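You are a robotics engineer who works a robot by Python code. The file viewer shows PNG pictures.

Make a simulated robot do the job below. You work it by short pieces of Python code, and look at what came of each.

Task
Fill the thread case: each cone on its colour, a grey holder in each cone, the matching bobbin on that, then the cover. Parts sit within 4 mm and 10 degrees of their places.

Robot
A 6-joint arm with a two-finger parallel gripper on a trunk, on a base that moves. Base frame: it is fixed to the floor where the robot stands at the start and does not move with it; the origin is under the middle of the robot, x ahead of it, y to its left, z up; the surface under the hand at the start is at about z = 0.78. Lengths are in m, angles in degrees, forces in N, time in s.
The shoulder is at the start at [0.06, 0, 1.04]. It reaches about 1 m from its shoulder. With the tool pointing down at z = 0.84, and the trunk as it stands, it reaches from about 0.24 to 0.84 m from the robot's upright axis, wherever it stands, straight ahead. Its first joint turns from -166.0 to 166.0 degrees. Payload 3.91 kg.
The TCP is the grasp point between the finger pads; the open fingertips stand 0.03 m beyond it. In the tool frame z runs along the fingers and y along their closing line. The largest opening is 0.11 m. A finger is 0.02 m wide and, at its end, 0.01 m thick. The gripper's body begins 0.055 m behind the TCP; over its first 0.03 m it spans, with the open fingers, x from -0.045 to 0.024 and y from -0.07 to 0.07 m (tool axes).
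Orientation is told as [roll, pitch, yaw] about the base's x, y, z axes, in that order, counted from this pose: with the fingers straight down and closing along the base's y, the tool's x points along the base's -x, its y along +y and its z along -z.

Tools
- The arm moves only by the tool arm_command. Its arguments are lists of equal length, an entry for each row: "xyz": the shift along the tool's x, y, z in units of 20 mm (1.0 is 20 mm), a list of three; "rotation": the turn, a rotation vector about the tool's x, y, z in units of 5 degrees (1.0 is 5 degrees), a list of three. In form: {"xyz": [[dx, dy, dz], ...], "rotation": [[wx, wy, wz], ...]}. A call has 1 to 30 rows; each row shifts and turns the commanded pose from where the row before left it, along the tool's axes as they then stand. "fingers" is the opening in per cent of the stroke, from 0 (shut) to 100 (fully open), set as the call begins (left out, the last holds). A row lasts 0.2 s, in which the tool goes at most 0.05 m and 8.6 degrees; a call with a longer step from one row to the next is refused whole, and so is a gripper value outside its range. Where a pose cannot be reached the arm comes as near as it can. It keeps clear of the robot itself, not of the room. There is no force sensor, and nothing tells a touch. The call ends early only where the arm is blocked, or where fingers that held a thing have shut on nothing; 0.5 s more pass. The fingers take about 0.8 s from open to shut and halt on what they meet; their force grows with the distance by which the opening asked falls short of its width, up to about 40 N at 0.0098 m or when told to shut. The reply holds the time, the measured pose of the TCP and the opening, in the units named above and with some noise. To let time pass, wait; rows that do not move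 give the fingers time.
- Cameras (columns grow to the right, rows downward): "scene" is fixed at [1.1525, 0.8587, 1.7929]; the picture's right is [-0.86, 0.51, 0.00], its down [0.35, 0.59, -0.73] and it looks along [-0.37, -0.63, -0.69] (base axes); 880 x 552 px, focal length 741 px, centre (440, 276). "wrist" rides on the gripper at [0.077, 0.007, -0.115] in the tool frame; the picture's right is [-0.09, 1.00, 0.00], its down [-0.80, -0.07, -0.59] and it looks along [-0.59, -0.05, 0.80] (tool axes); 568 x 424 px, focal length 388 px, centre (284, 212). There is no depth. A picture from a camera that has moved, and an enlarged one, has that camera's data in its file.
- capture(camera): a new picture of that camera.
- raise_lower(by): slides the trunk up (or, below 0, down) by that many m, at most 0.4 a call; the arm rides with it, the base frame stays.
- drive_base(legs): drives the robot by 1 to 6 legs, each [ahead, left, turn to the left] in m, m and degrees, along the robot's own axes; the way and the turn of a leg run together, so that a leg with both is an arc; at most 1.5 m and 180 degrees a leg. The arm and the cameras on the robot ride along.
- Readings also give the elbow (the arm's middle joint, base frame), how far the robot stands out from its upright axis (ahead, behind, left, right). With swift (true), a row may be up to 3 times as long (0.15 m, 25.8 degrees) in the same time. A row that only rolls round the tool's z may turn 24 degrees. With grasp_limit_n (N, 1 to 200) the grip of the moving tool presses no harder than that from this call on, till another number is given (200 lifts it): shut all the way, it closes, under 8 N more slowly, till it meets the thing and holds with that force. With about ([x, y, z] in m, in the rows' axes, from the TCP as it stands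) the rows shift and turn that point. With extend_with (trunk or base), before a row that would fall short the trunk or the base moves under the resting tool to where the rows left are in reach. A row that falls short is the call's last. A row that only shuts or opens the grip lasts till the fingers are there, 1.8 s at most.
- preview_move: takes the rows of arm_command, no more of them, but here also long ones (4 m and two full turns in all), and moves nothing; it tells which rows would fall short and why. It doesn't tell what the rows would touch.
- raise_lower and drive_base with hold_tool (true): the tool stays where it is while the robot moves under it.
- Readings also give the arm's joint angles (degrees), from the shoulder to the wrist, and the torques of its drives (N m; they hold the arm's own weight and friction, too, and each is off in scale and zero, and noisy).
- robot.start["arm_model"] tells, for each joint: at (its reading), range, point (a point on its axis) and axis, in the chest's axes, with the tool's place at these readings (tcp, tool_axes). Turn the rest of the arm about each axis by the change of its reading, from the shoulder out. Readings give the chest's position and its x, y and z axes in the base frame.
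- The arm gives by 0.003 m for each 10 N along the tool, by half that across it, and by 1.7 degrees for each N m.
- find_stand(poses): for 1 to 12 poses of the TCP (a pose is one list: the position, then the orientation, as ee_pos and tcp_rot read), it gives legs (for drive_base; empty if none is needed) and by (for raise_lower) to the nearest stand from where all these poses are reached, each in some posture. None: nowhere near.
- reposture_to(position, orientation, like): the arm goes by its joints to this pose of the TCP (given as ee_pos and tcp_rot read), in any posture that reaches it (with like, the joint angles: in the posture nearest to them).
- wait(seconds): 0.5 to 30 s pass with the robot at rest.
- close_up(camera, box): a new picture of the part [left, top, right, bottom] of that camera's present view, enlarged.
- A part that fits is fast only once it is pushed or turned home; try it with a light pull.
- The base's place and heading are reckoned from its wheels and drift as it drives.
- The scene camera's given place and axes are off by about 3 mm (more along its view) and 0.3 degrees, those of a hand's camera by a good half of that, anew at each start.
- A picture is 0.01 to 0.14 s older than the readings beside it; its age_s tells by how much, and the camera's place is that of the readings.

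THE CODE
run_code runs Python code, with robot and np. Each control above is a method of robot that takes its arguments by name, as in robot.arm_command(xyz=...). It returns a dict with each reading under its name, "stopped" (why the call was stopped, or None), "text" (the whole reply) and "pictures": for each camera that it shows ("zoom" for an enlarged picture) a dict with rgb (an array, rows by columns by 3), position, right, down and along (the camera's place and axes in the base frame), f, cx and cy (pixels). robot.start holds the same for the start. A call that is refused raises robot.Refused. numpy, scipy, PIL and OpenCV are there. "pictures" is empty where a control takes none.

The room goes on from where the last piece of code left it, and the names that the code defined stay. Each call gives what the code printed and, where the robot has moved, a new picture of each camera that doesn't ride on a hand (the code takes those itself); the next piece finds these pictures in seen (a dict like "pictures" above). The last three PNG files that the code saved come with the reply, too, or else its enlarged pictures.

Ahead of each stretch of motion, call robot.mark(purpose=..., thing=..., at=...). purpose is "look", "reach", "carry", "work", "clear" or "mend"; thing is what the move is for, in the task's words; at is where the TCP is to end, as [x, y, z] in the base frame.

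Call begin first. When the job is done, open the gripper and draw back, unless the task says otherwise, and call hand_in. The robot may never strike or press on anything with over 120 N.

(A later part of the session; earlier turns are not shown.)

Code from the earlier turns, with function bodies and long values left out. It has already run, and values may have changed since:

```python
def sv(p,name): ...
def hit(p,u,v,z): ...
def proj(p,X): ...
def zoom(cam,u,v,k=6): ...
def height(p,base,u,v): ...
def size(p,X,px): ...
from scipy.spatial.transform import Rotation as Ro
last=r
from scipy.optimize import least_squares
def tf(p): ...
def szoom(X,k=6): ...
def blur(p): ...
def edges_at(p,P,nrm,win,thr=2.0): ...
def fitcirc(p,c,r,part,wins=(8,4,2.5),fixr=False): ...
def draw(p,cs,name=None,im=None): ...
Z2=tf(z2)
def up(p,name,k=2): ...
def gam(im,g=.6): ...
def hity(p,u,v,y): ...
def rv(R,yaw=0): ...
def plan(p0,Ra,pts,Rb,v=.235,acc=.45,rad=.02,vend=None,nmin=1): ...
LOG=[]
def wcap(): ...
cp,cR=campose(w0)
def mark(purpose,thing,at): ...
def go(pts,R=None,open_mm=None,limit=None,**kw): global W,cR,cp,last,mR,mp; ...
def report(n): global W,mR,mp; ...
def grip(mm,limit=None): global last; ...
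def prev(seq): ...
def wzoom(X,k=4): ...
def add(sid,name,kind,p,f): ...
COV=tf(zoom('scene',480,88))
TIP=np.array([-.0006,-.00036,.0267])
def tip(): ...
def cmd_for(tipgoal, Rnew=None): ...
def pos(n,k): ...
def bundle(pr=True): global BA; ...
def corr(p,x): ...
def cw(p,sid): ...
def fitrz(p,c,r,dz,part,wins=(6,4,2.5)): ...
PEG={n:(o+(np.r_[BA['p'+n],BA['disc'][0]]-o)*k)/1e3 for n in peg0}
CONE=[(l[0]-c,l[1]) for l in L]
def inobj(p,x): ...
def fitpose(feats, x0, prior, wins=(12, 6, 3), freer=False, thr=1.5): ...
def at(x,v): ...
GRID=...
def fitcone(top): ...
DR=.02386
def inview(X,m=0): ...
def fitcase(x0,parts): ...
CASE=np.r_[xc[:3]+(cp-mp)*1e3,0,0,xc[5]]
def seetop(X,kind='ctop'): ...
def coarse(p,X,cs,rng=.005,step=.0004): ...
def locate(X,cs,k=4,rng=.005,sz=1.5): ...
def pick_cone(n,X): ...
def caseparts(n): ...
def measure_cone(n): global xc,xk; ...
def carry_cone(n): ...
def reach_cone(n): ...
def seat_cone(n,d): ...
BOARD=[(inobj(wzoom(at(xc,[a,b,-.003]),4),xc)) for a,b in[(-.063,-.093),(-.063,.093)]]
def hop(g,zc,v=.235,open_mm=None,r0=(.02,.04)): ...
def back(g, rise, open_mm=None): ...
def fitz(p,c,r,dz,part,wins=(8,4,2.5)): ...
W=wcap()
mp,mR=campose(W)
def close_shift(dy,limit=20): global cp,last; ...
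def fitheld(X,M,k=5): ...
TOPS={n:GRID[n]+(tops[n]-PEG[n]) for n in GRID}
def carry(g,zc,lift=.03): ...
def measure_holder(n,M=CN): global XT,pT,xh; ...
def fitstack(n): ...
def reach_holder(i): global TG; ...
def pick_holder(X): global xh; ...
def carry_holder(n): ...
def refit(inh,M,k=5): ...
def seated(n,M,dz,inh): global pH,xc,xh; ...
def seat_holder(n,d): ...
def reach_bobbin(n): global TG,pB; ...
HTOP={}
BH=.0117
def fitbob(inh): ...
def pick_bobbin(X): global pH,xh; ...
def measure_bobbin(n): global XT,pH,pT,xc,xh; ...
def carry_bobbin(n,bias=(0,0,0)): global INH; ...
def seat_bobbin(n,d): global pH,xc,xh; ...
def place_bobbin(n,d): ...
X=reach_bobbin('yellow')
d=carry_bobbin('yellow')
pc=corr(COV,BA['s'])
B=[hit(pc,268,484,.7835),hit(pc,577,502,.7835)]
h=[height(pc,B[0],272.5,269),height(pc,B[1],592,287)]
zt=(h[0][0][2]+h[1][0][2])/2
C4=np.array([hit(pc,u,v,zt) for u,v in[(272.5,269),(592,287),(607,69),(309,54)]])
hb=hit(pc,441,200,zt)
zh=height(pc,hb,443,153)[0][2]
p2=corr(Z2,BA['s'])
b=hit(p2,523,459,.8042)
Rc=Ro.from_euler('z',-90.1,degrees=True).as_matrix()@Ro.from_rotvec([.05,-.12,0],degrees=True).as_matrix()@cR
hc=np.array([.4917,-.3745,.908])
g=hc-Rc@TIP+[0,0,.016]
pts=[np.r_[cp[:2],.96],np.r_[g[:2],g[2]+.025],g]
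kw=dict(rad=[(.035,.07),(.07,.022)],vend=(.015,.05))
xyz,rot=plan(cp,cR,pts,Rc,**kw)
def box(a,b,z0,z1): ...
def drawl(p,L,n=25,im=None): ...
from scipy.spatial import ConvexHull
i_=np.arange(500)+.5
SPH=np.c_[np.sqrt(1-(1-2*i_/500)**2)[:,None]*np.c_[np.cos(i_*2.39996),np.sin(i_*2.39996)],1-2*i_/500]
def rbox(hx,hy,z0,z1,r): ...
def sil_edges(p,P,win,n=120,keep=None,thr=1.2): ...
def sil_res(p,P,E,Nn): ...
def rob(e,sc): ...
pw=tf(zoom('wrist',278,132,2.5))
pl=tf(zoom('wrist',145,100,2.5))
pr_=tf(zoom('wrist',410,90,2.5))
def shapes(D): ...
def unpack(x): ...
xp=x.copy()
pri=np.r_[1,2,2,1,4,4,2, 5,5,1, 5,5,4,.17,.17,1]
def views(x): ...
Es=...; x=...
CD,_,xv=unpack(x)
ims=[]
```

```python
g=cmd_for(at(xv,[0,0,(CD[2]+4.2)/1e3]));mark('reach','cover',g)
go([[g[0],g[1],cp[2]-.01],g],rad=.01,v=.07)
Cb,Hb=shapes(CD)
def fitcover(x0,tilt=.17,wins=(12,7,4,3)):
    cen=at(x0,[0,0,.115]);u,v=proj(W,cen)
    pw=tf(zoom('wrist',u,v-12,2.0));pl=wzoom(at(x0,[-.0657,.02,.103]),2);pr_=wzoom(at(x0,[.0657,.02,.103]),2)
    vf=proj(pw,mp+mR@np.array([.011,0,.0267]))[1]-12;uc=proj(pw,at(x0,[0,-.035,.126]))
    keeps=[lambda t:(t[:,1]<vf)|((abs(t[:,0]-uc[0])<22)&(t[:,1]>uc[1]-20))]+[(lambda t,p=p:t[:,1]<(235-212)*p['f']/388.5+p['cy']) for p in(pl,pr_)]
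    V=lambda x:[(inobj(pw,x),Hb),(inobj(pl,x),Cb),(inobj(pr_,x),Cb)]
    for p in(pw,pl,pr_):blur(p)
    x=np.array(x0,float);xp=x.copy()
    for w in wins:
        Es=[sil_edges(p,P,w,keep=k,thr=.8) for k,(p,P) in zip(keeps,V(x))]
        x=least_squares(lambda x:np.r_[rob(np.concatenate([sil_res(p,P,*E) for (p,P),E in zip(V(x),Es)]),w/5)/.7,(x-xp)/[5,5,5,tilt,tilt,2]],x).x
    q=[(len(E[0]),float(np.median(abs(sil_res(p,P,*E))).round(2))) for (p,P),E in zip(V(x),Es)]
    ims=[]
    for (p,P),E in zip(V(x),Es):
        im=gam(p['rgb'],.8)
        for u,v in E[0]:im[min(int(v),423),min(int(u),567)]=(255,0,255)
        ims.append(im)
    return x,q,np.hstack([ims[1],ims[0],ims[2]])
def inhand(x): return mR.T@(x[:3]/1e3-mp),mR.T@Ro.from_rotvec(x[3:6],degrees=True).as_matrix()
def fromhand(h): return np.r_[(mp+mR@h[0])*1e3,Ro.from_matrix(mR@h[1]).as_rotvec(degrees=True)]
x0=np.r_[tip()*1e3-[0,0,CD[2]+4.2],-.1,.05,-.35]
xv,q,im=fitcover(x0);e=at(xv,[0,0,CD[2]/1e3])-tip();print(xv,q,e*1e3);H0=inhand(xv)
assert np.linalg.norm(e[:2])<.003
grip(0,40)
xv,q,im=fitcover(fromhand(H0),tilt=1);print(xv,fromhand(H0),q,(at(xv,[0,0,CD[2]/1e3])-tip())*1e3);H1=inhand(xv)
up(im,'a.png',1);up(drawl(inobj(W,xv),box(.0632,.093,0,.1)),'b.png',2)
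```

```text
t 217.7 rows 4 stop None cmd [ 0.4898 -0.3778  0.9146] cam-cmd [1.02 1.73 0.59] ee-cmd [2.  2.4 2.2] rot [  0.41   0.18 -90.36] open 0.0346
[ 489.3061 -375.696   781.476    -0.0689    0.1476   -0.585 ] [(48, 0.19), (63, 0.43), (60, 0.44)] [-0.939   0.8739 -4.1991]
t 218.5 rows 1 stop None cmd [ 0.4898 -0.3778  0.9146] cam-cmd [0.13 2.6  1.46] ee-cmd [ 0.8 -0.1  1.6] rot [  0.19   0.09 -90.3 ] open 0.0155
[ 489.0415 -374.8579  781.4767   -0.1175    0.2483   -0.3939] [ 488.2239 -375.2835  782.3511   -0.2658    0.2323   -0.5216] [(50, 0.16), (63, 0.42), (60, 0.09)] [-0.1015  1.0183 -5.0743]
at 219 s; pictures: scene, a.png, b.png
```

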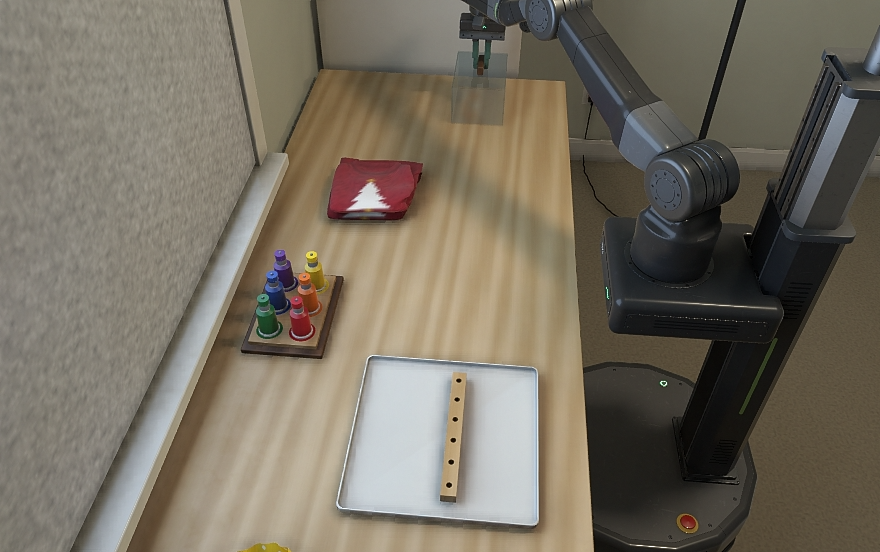

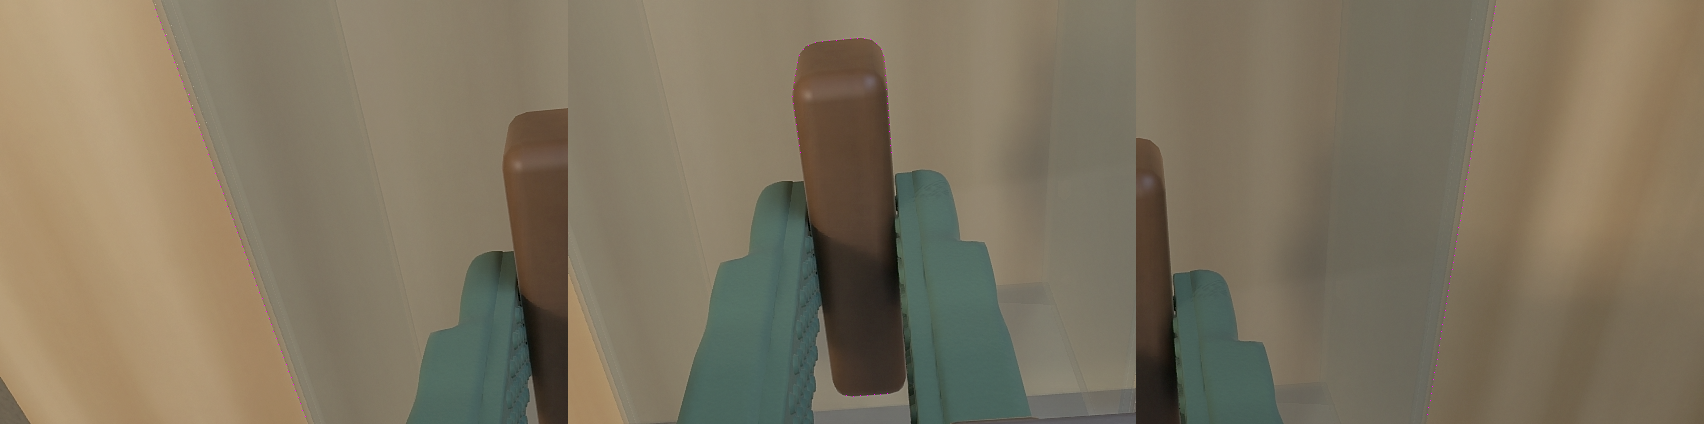

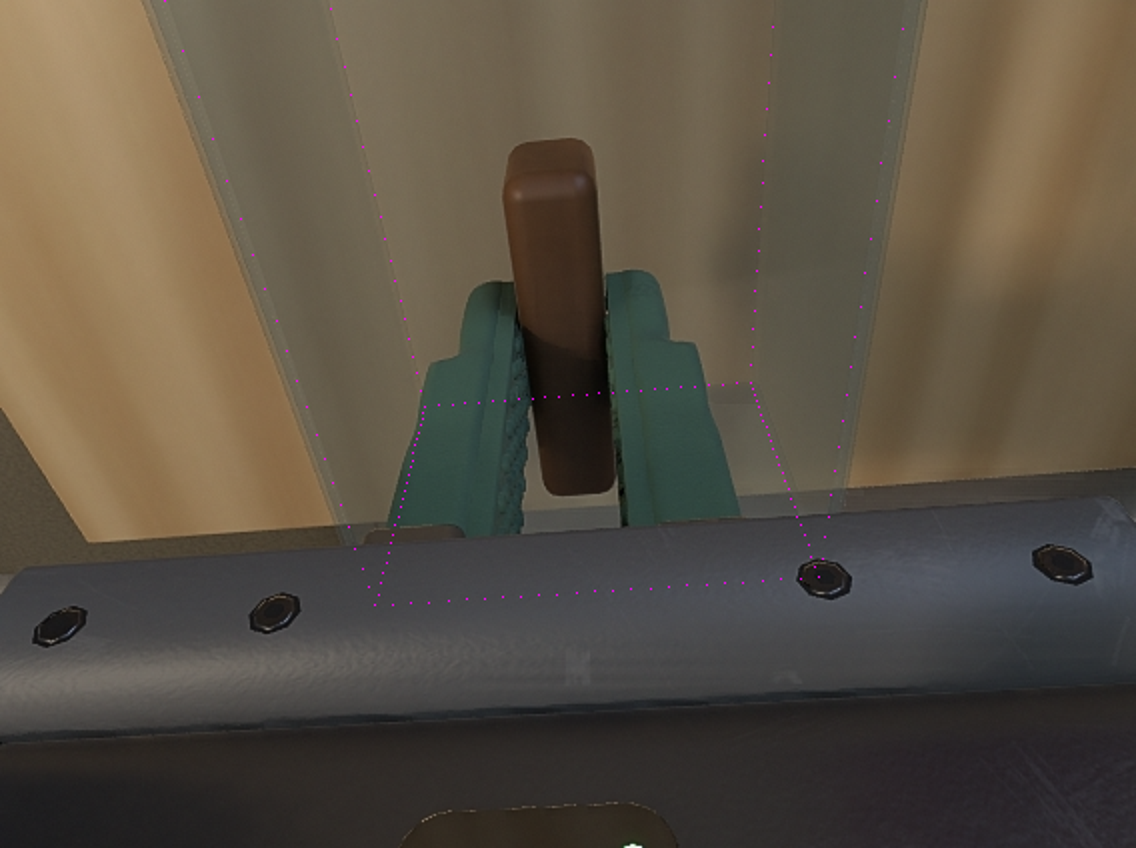

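```python
Rn=Ro.from_euler('z',.3,degrees=True).as_matrix()@cR
CASE2=np.array([793.7,423.1,803.1,0,0,-.05])
g=np.array([.7937,.4231,.897])-Rn@H1[0]
zc=g[2]+.022;u=g[:2]-cp[:2];L=np.linalg.norm(u);m=g[:2]-u*.30/L
pts=[cp+[0,0,.055],np.r_[m,zc],np.r_[g[:2],zc],g];kw=dict(rad=[(.035,.05),.1,(.06,.012)],vend=(.012,.04),v=.22,acc=.3)
xyz,rot=plan(cp,cR,pts,Rn,**kw);t=robot.preview_move(xyz=xyz,rotation=rot)['text'];print(len(xyz),t,g);assert 'every row' in t
mark('carry','cover',g-[0,0,.103]);go(pts,R=Rn,**kw)
xv,q,im=fitcover(fromhand(H1),tilt=1,wins=(7,4,3));print(xv,fromhand(H1),q)
x0=np.r_[CASE2[:3]+(mp-cp)*1e3,CASE2[3:]]
im=drawl(inobj(W,xv),box(.0632,.093,0,.1));up(draw(inobj(W,x0),[(GRID[n],DR) for n in GRID]+[(HTOP[n]+[0,0,BH],.01014) for n in GRID],im=im),'a.png',2)
sv(szoom(np.array([.796,.433,.89]),3.5),'c.png')
```

```text
26 every row is in reach [0.7945 0.4229 1.0316]
t 224.8 rows 26 stop None cmd [0.7945 0.4229 1.0316] cam-cmd [0.9  1.51 2.8 ] ee-cmd [1.1 1.7 3.3] rot [  0.08  -0.07 -90.3 ] open 0.0155
[794.833  424.512  899.8443  -0.1929   0.1005  -0.4616] [794.5939 424.3242 899.8022  -0.2892   0.2114  -0.3954] [(48, 0.38), (64, 0.57), (61, 0.33)]
at 225 s; pictures: scene, a.png, c.png
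```

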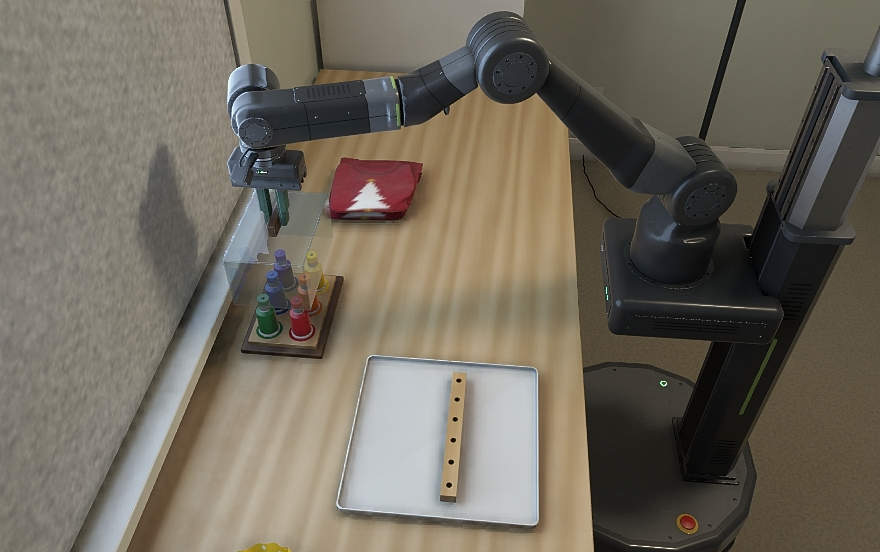

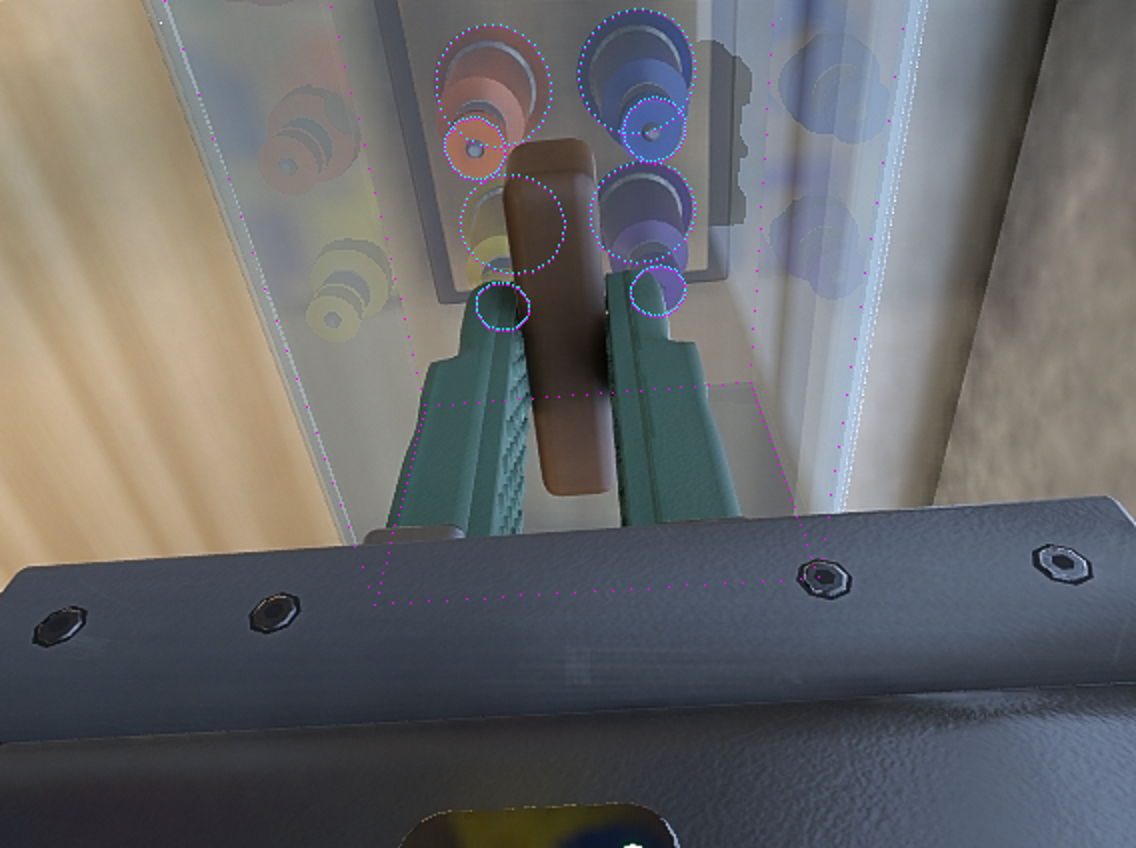

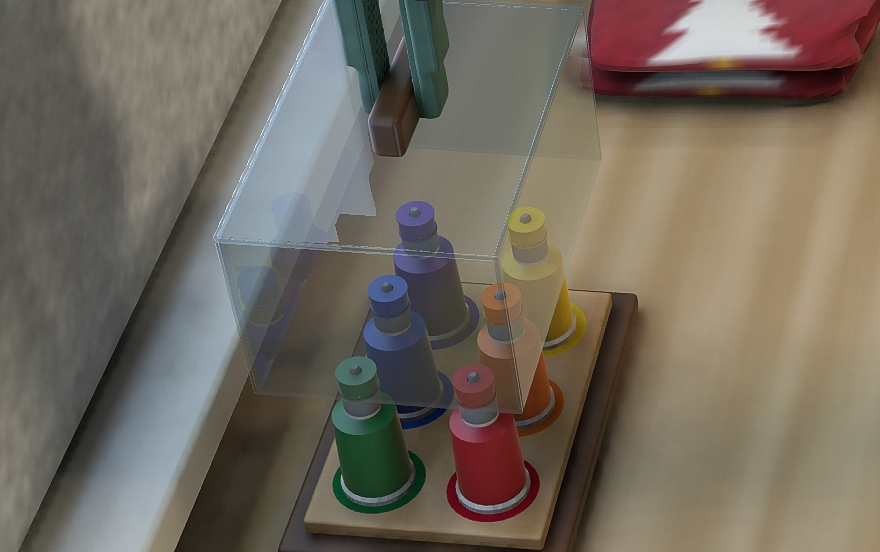

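```python
def fitcase2():
    x0=np.r_[CASE2[:3]+(mp-cp)*1e3,CASE2[3:]];F=[]
    for n,part in dict(orange=[(-60,100)],blue=[(-100,60)]).items():
        p=wzoom(at(x0,GRID[n]+[0,0,.03]),3.2);F+=[(p,GRID[n],DR,part),(p,HTOP[n]+[0,0,BH],.01014,[(20,130)] if n=='orange' else [(-130,-20)])][:1]
        F+=[(p,TOPS[n]+CONE[2][0],CONE[2][1],[(0,60)] if n=='orange' else [(-60,0)])][:0]
    for n in('red','green','purple'):
        X=at(x0,GRID[n])
        if inview(X,10) and proj(W,X)[1]<125:F.append((wzoom(X,3.2),GRID[n],DR,[(-100,20)] if n=='purple' else [(-130,-60),(60,130)]))
    return fitpose(F,x0,[3,3,3,.17,.17,.5],wins=(8,5,3,3),thr=1)
xc,q=fitcase2();print(xc,q)
d=at(xc,[0,0,.007])-xv[:3]/1e3;print(d*1e3,xc[3:6]-xv[3:6]);assert np.linalg.norm(d[:2])<.004
Rn=Ro.from_euler('z',np.clip(xc[5]-xv[5],-.5,.5)*.8,degrees=True).as_matrix()@cR
go([cp+d*[.6,.6,1]],R=Rn,v=.1,vend=(.015,.04))
xv,q,im=fitcover(fromhand(H1),tilt=.3,wins=(5,4,3));print(xv,fromhand(H1),q)
xc,q=fitcase2();print(xc,q);print('case - cover',xc[:6]-xv)
im=drawl(inobj(W,xv),box(.0632,.093,0,.1));up(draw(inobj(W,xc),[(GRID[n],DR) for n in GRID]+[(HTOP[n]+[0,0,BH],.01014) for n in GRID],im=im),'a.png',2)
pS=corr(szoom(np.array([.796,.46,.82]),6),BA['s']);up(pS,'c.png',1.5)
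```

```text
[793.3699 424.5502 804.8931  -0.0502  -0.0075   0.0154   0.    ] [(60, 0.04), (60, 0.03), (60, 0.04)]
[ -1.464    0.0443 -87.9512] [ 0.1427 -0.108   0.477 ]
t 226.6 rows 7 stop None cmd [0.7936 0.423  0.9436] cam-cmd [0.23 1.34 2.66] ee-cmd [1.9 1.4 4. ] rot [  0.    -0.11 -89.81] open 0.0155
[793.0605 424.0108 811.7099  -0.3358   0.2152   0.0827] [792.9819 423.9947 811.7083  -0.3658   0.2389   0.0876] [(49, 0.33), (51, 0.41), (60, 0.11)]
[793.3206 423.828  804.321    0.0001   0.006    0.0305   0.    ] [(59, 0.03), (60, 0.04)]
case - cover [ 0.26   -0.1829 -7.3889  0.3359 -0.2093 -0.0522]
at 227 s; pictures: scene, a.png, c.png
```

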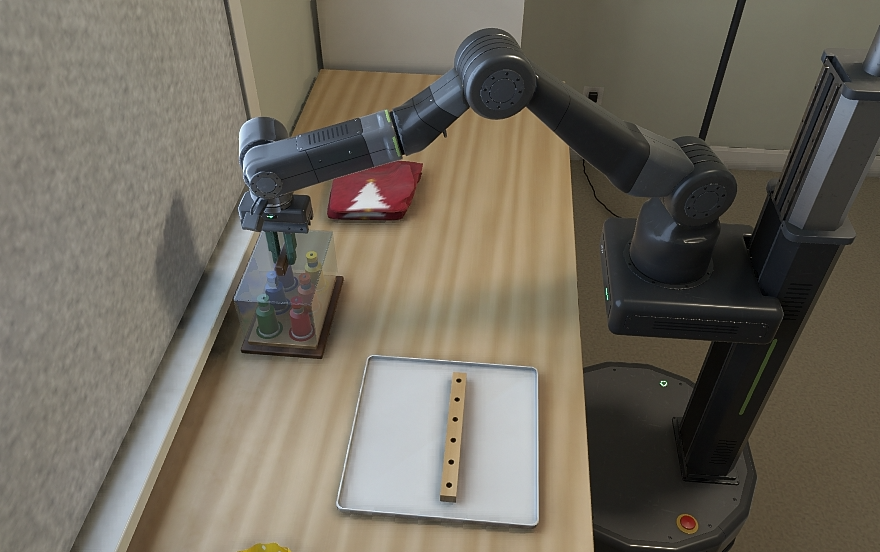

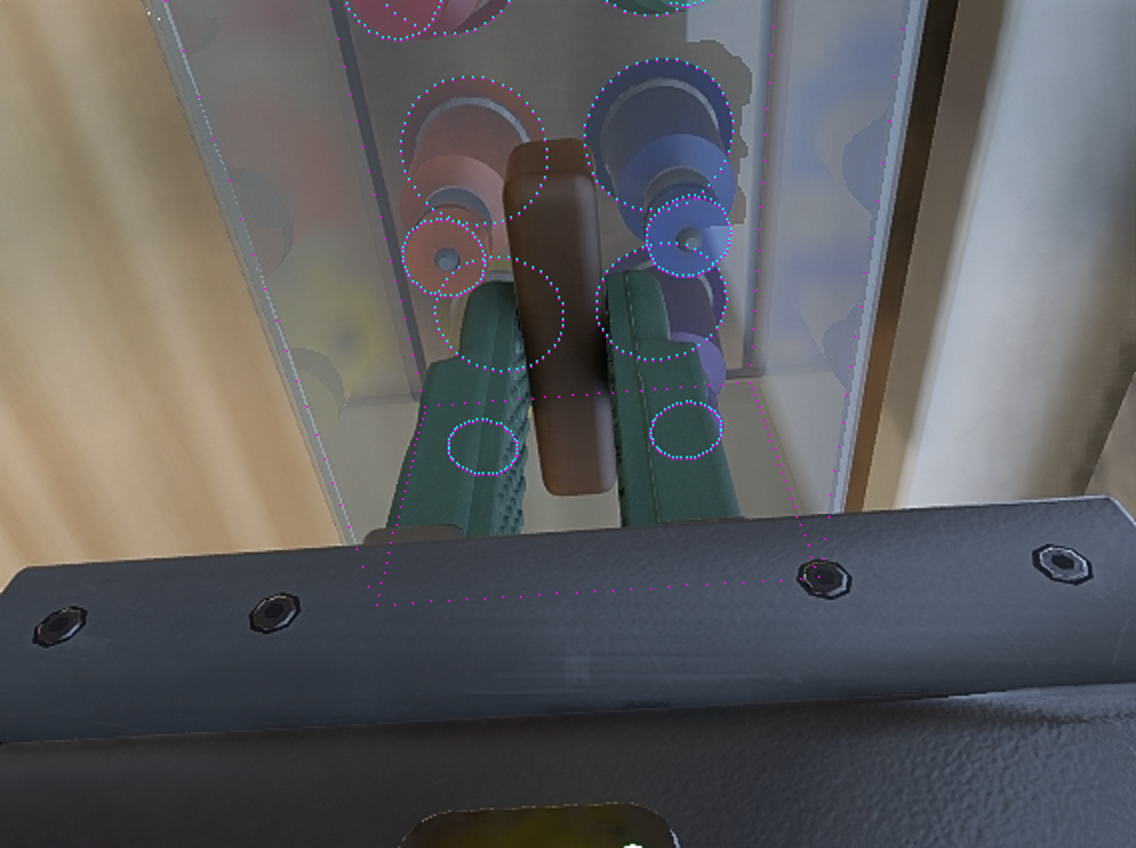

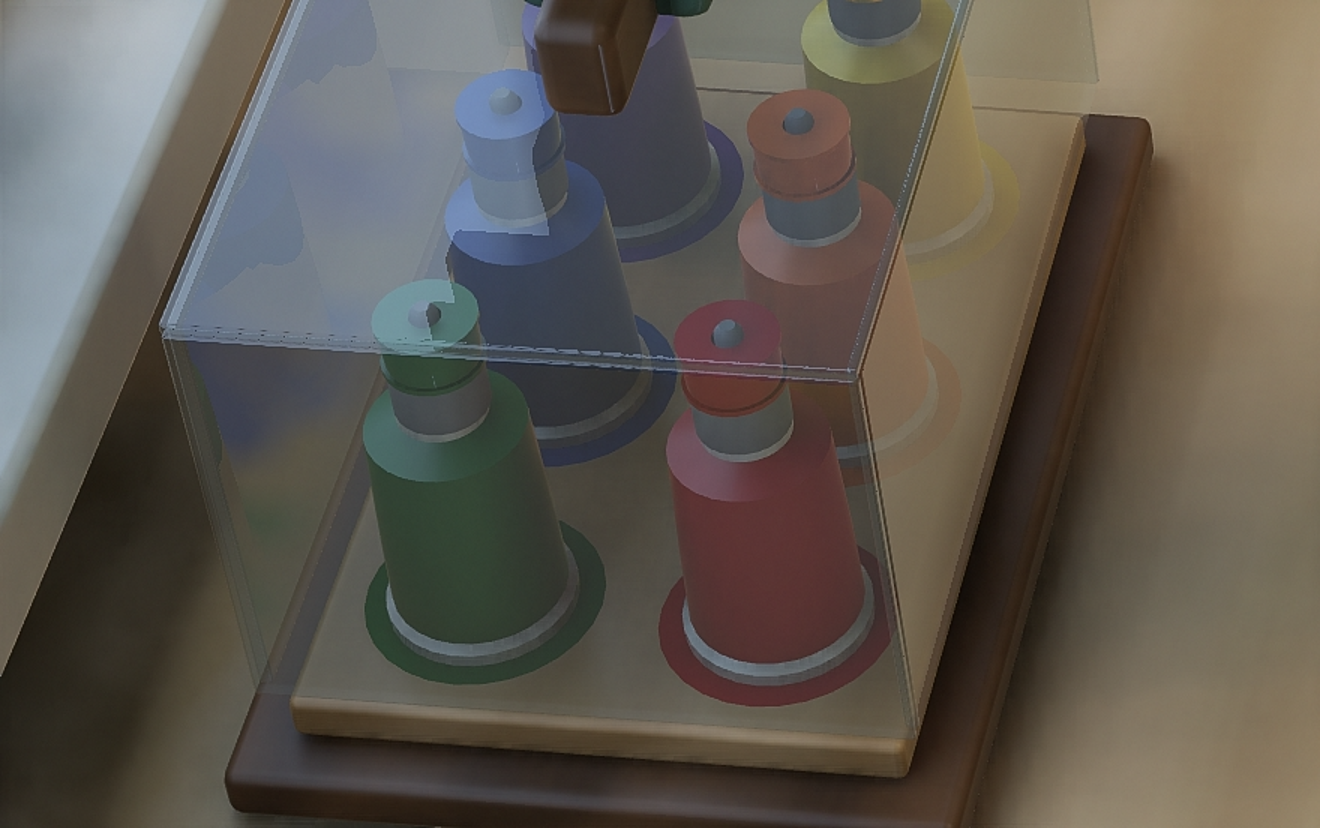

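```python
xs=np.r_[np.mean(list(PEG.values()),0)*1e3,0,0,-.11];pq=inobj(pS,xs)
rel=np.r_[xv[:3]-xc[:3],xv[3:6]-xc[3:6]]
for (u,v),c in[((253,694),(.0655,.0955)),((917,735),(-.0655,.0955)),((1098,82),(-.0655,-.0955))]:
    X=at(rel,[*c,0]);print(X*1e3,(hit(pq,u/1.5,v/1.5,X[2])-X)*1e3)
b=np.array([0,.0917,0]);print('step height',hity(pq,600/1.5,757/1.5,.0917)*1e3)
L=[(at(rel,A),at(rel,B)) for A,B in box(.0655,.0955,0,.1025)]
im=drawl(pq,L,14,im=gam(pq['rgb'],.7));up(im,'a.png',2)
p=wzoom(at(xv,[.058,-.085,0]),6);im=drawl(inobj(p,xv),box(.063,.093,0,.1),40,im=np.clip((p['rgb'].astype(float)-p['rgb'].mean())*3+128,0,255).astype(np.uint8));up(drawl(inobj(p,xc),box(.0617,.0917,-.001,-.001),80,im=im),'b.png',2)
```

```text
[65.1514 95.7402  6.5898] [ 0.8191  0.1602 -0.    ]
[-65.8476  95.6222   7.0686] [-0.5558 -1.4683  0.    ]
[-65.6715 -95.3745   8.188 ] [0.1986 2.3163 0.    ]
step height [-0.1999 91.7    -9.5307]
at 227 s; pictures: a.png, b.png
```

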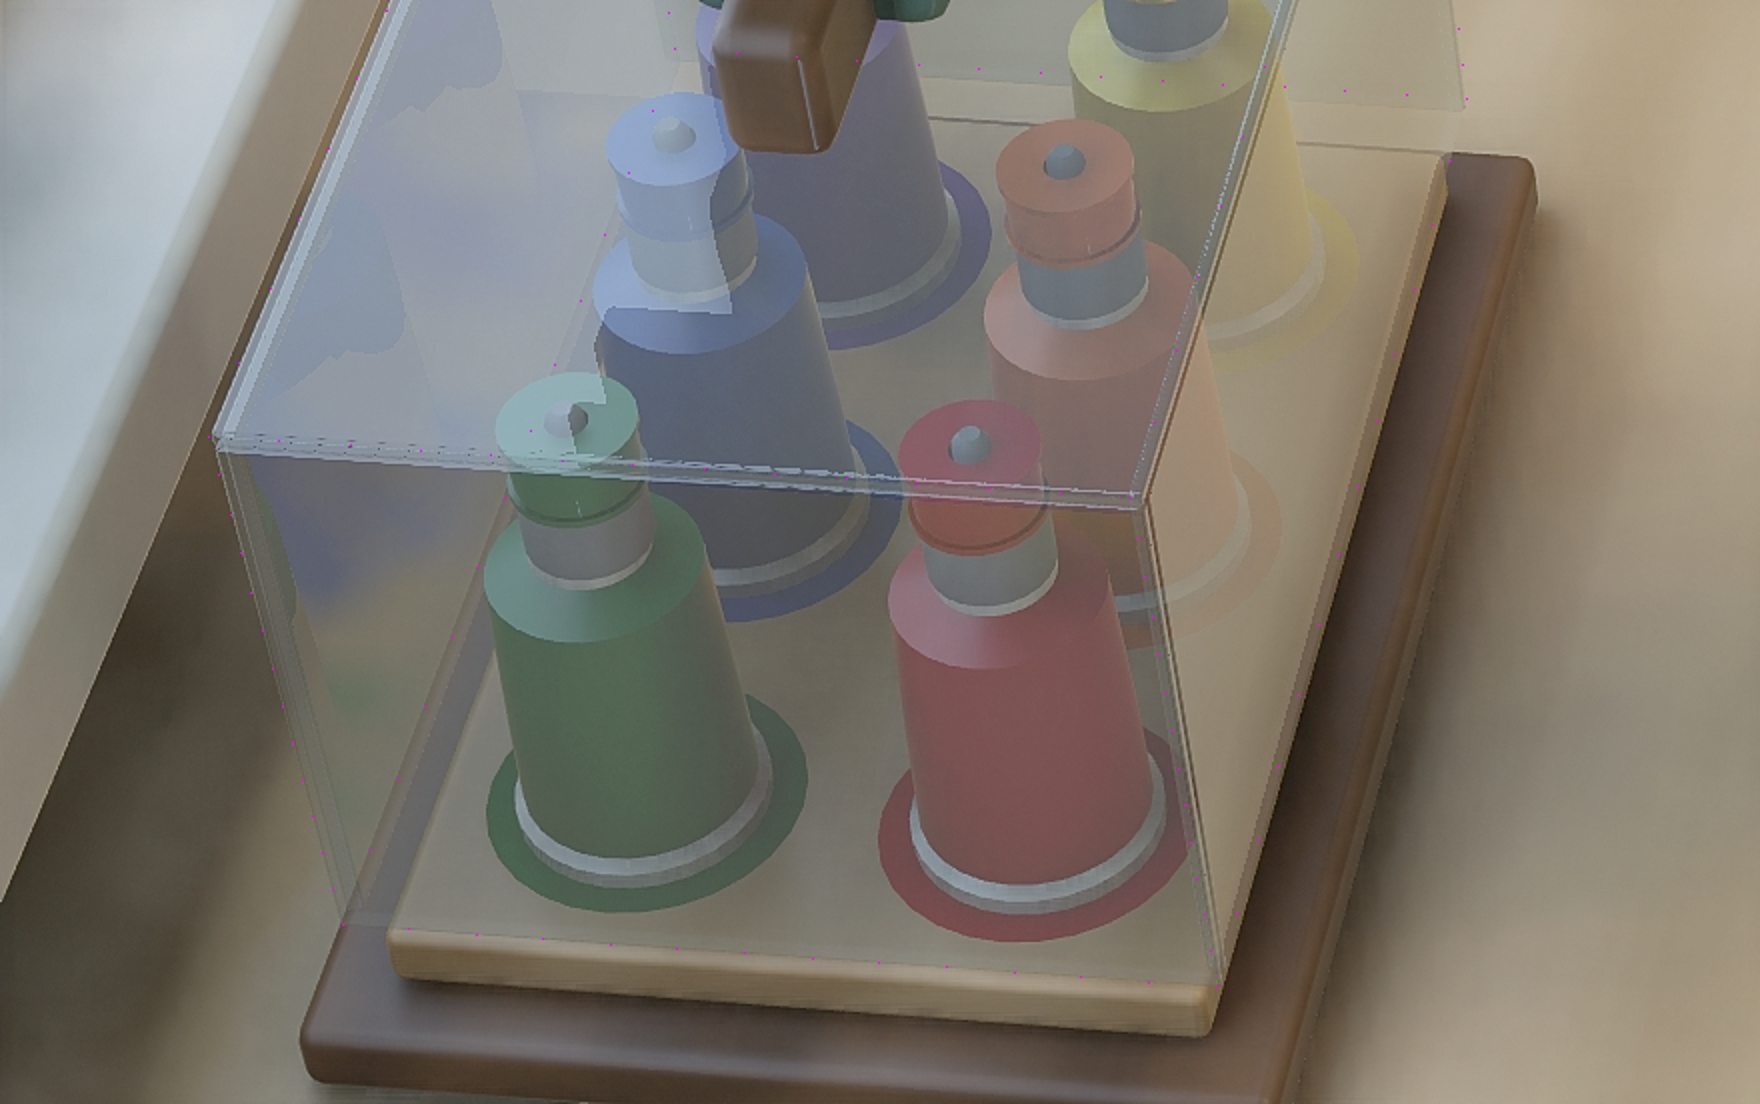

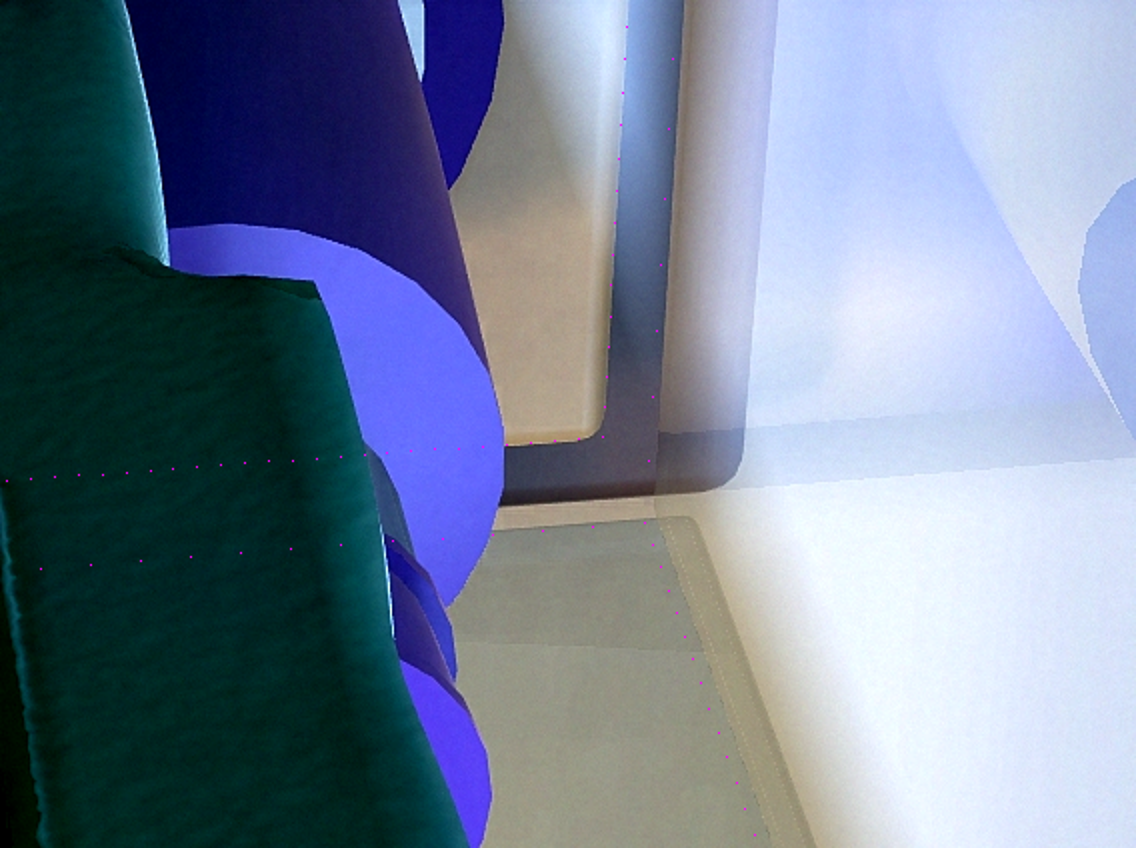

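```python
go([cp+[.0001,-.0003,-.003],cp+[.0001,-.0003,-.0185]],v=.033,rad=.003)
xv,q,im=fitcover(fromhand(H1),tilt=.5,wins=(6,4,3));print(xv,fromhand(H1),q)
xc,q=fitcase2();print(xc,q);print('cover - case',xv-xc[:6],[l[7] for l in LOG[-2:]])
pS=corr(szoom(np.array([.796,.46,.82]),6),BA['s']);up(gam(pS['rgb'],.7),'c.png',1.7)
up(W,'a.png',1.5)
```

```text
t 227.6 rows 4 stop None cmd [0.7937 0.4227 0.9251] cam-cmd [0.98 2.07 3.86] ee-cmd [2.2 0.6 3.9] rot [  0.07  -0.06 -89.88] open 0.0155
[793.9274 424.5986 794.4095  -0.2767   0.2192   0.0257] [793.8688 424.599  794.4087  -0.2935   0.2234   0.0233] [(49, 0.39), (60, 0.38), (60, 0.1)]
[793.6227 425.546  804.5529   0.0001   0.0172  -0.0483   0.    ] [(56, 0.03), (59, 0.04)]
cover - case [  0.3047  -0.9474 -10.1434  -0.2769   0.2019   0.074 ] [[0.14, -44.91, -0.2, -8.63, -1.47, 0.0, 0.13], [1.05, -39.35, 0.54, -7.72, -1.21, 0.07, 0.08]]
at 228 s; pictures: scene, c.png, a.png
```

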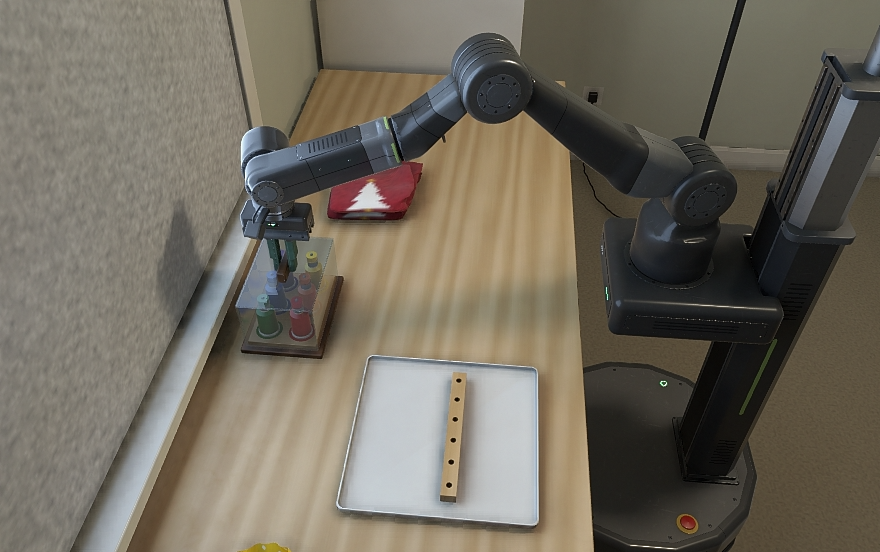

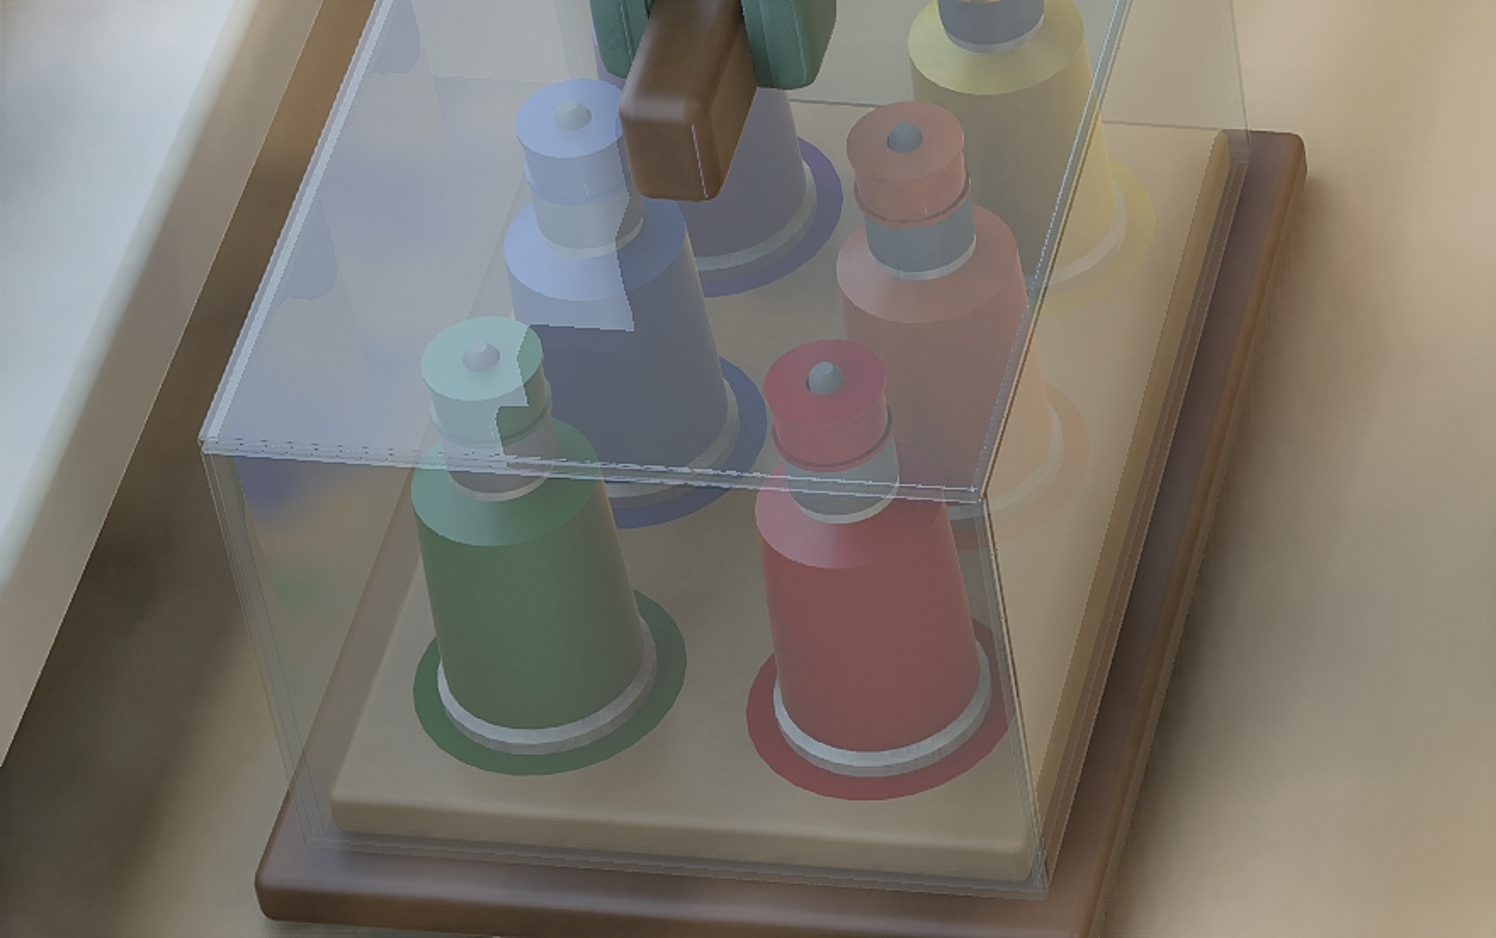

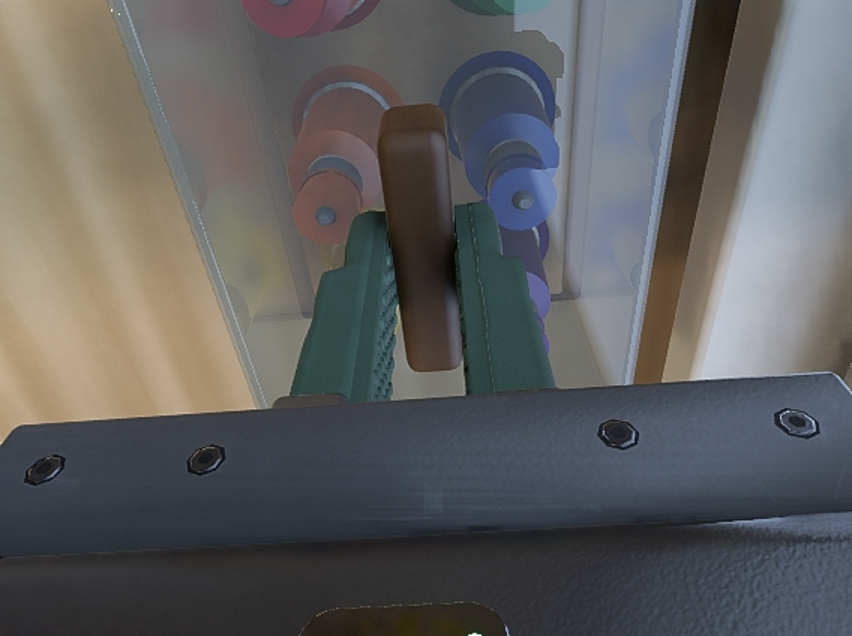

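```python
g=cp+[-.14,0,.14];mark('clear','cover',g)
grip(60)
xv,q,im=fitcover(fromhand(H1),tilt=.5,wins=(10,6,4,3));xc,q2=fitcase2();print('released: cover - case',xv-xc[:6],q,q2)
go([cp+[0,0,.08],g],rad=[(.04,.05)])
pS=corr(szoom(np.array([.796,.44,.84]),5),BA['s']);pq=inobj(pS,xs)
for n in GRID:
    f=fitcirc(pq,HTOP[n]+[0,0,BH],.01014,[(80,280)],wins=(5,3,2),fixr=True);print(n,np.round((f[0]-GRID[n])*1e3,2),round(f[2],3),f[3])
up(drawl(pq,box(.0657,.0955,-.0102,.0923),14,im=gam(pS['rgb'],.75)),'c.png',1.8)
```

```text
t 228.8 rows 1 stop None cmd [0.7937 0.4227 0.9251] cam-cmd [1.75 1.81 1.39] ee-cmd [0.7 0.9 3.4] rot [ -0.05  -0.08 -89.89] open 0.0599
released: cover - case [  0.7001  -1.5305 -10.2324  -0.4818   0.0227   0.1474] [(49, 0.32), (56, 0.45), (58, 0.28)] [(55, 0.04), (59, 0.03)]
t 230.9 rows 8 stop None cmd [0.6537 0.4227 1.0651] cam-cmd [ 1.78  2.87 -0.9 ] ee-cmd [2.3 3.3 1.1] rot [ -0.01  -0.14 -89.92] open 0.0599
purple [ 0.12  0.49 78.62] 0.03 51
yellow [ 0.58 -0.38 78.62] 0.03 60
blue [-0.37 -1.1  78.62] 0.043 56
orange [ 0.35 -1.13 78.62] 0.033 58
green [-0.3  -0.87 78.62] 0.024 60
red [ 0.34 -1.06 78.62] 0.045 56
at 231 s; pictures: scene, c.png
```

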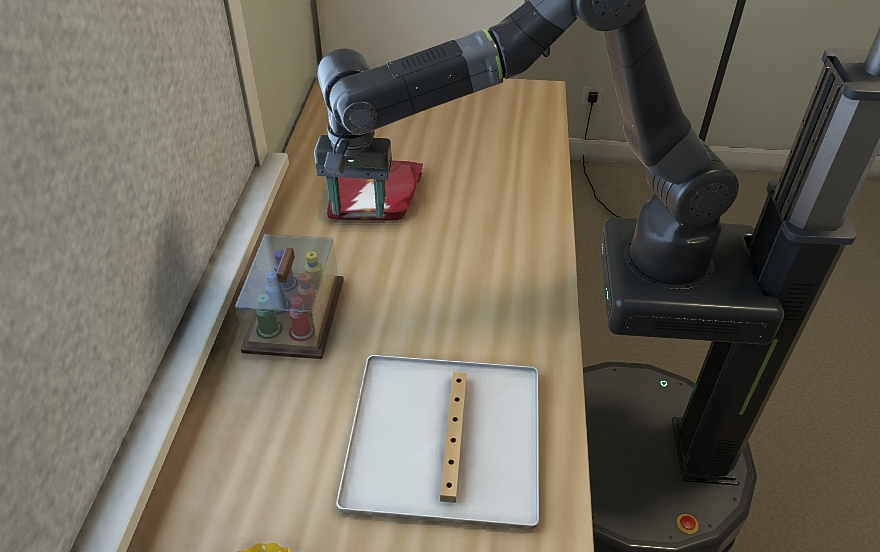

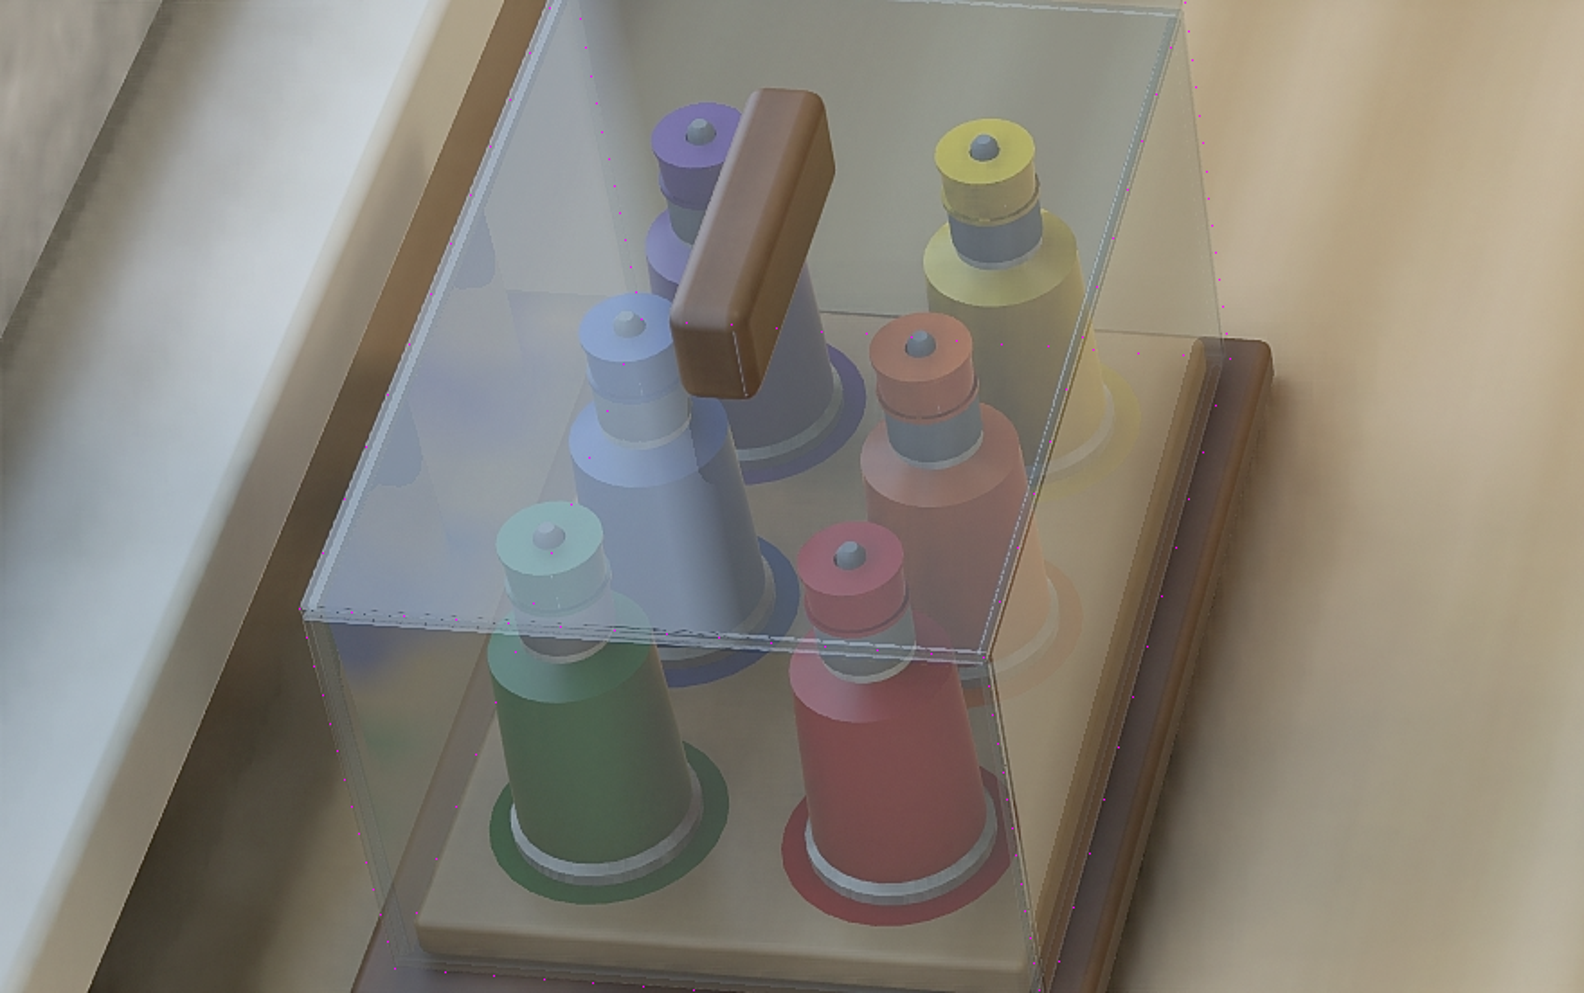

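Request:
hand_in()

```text
Handed in.
```

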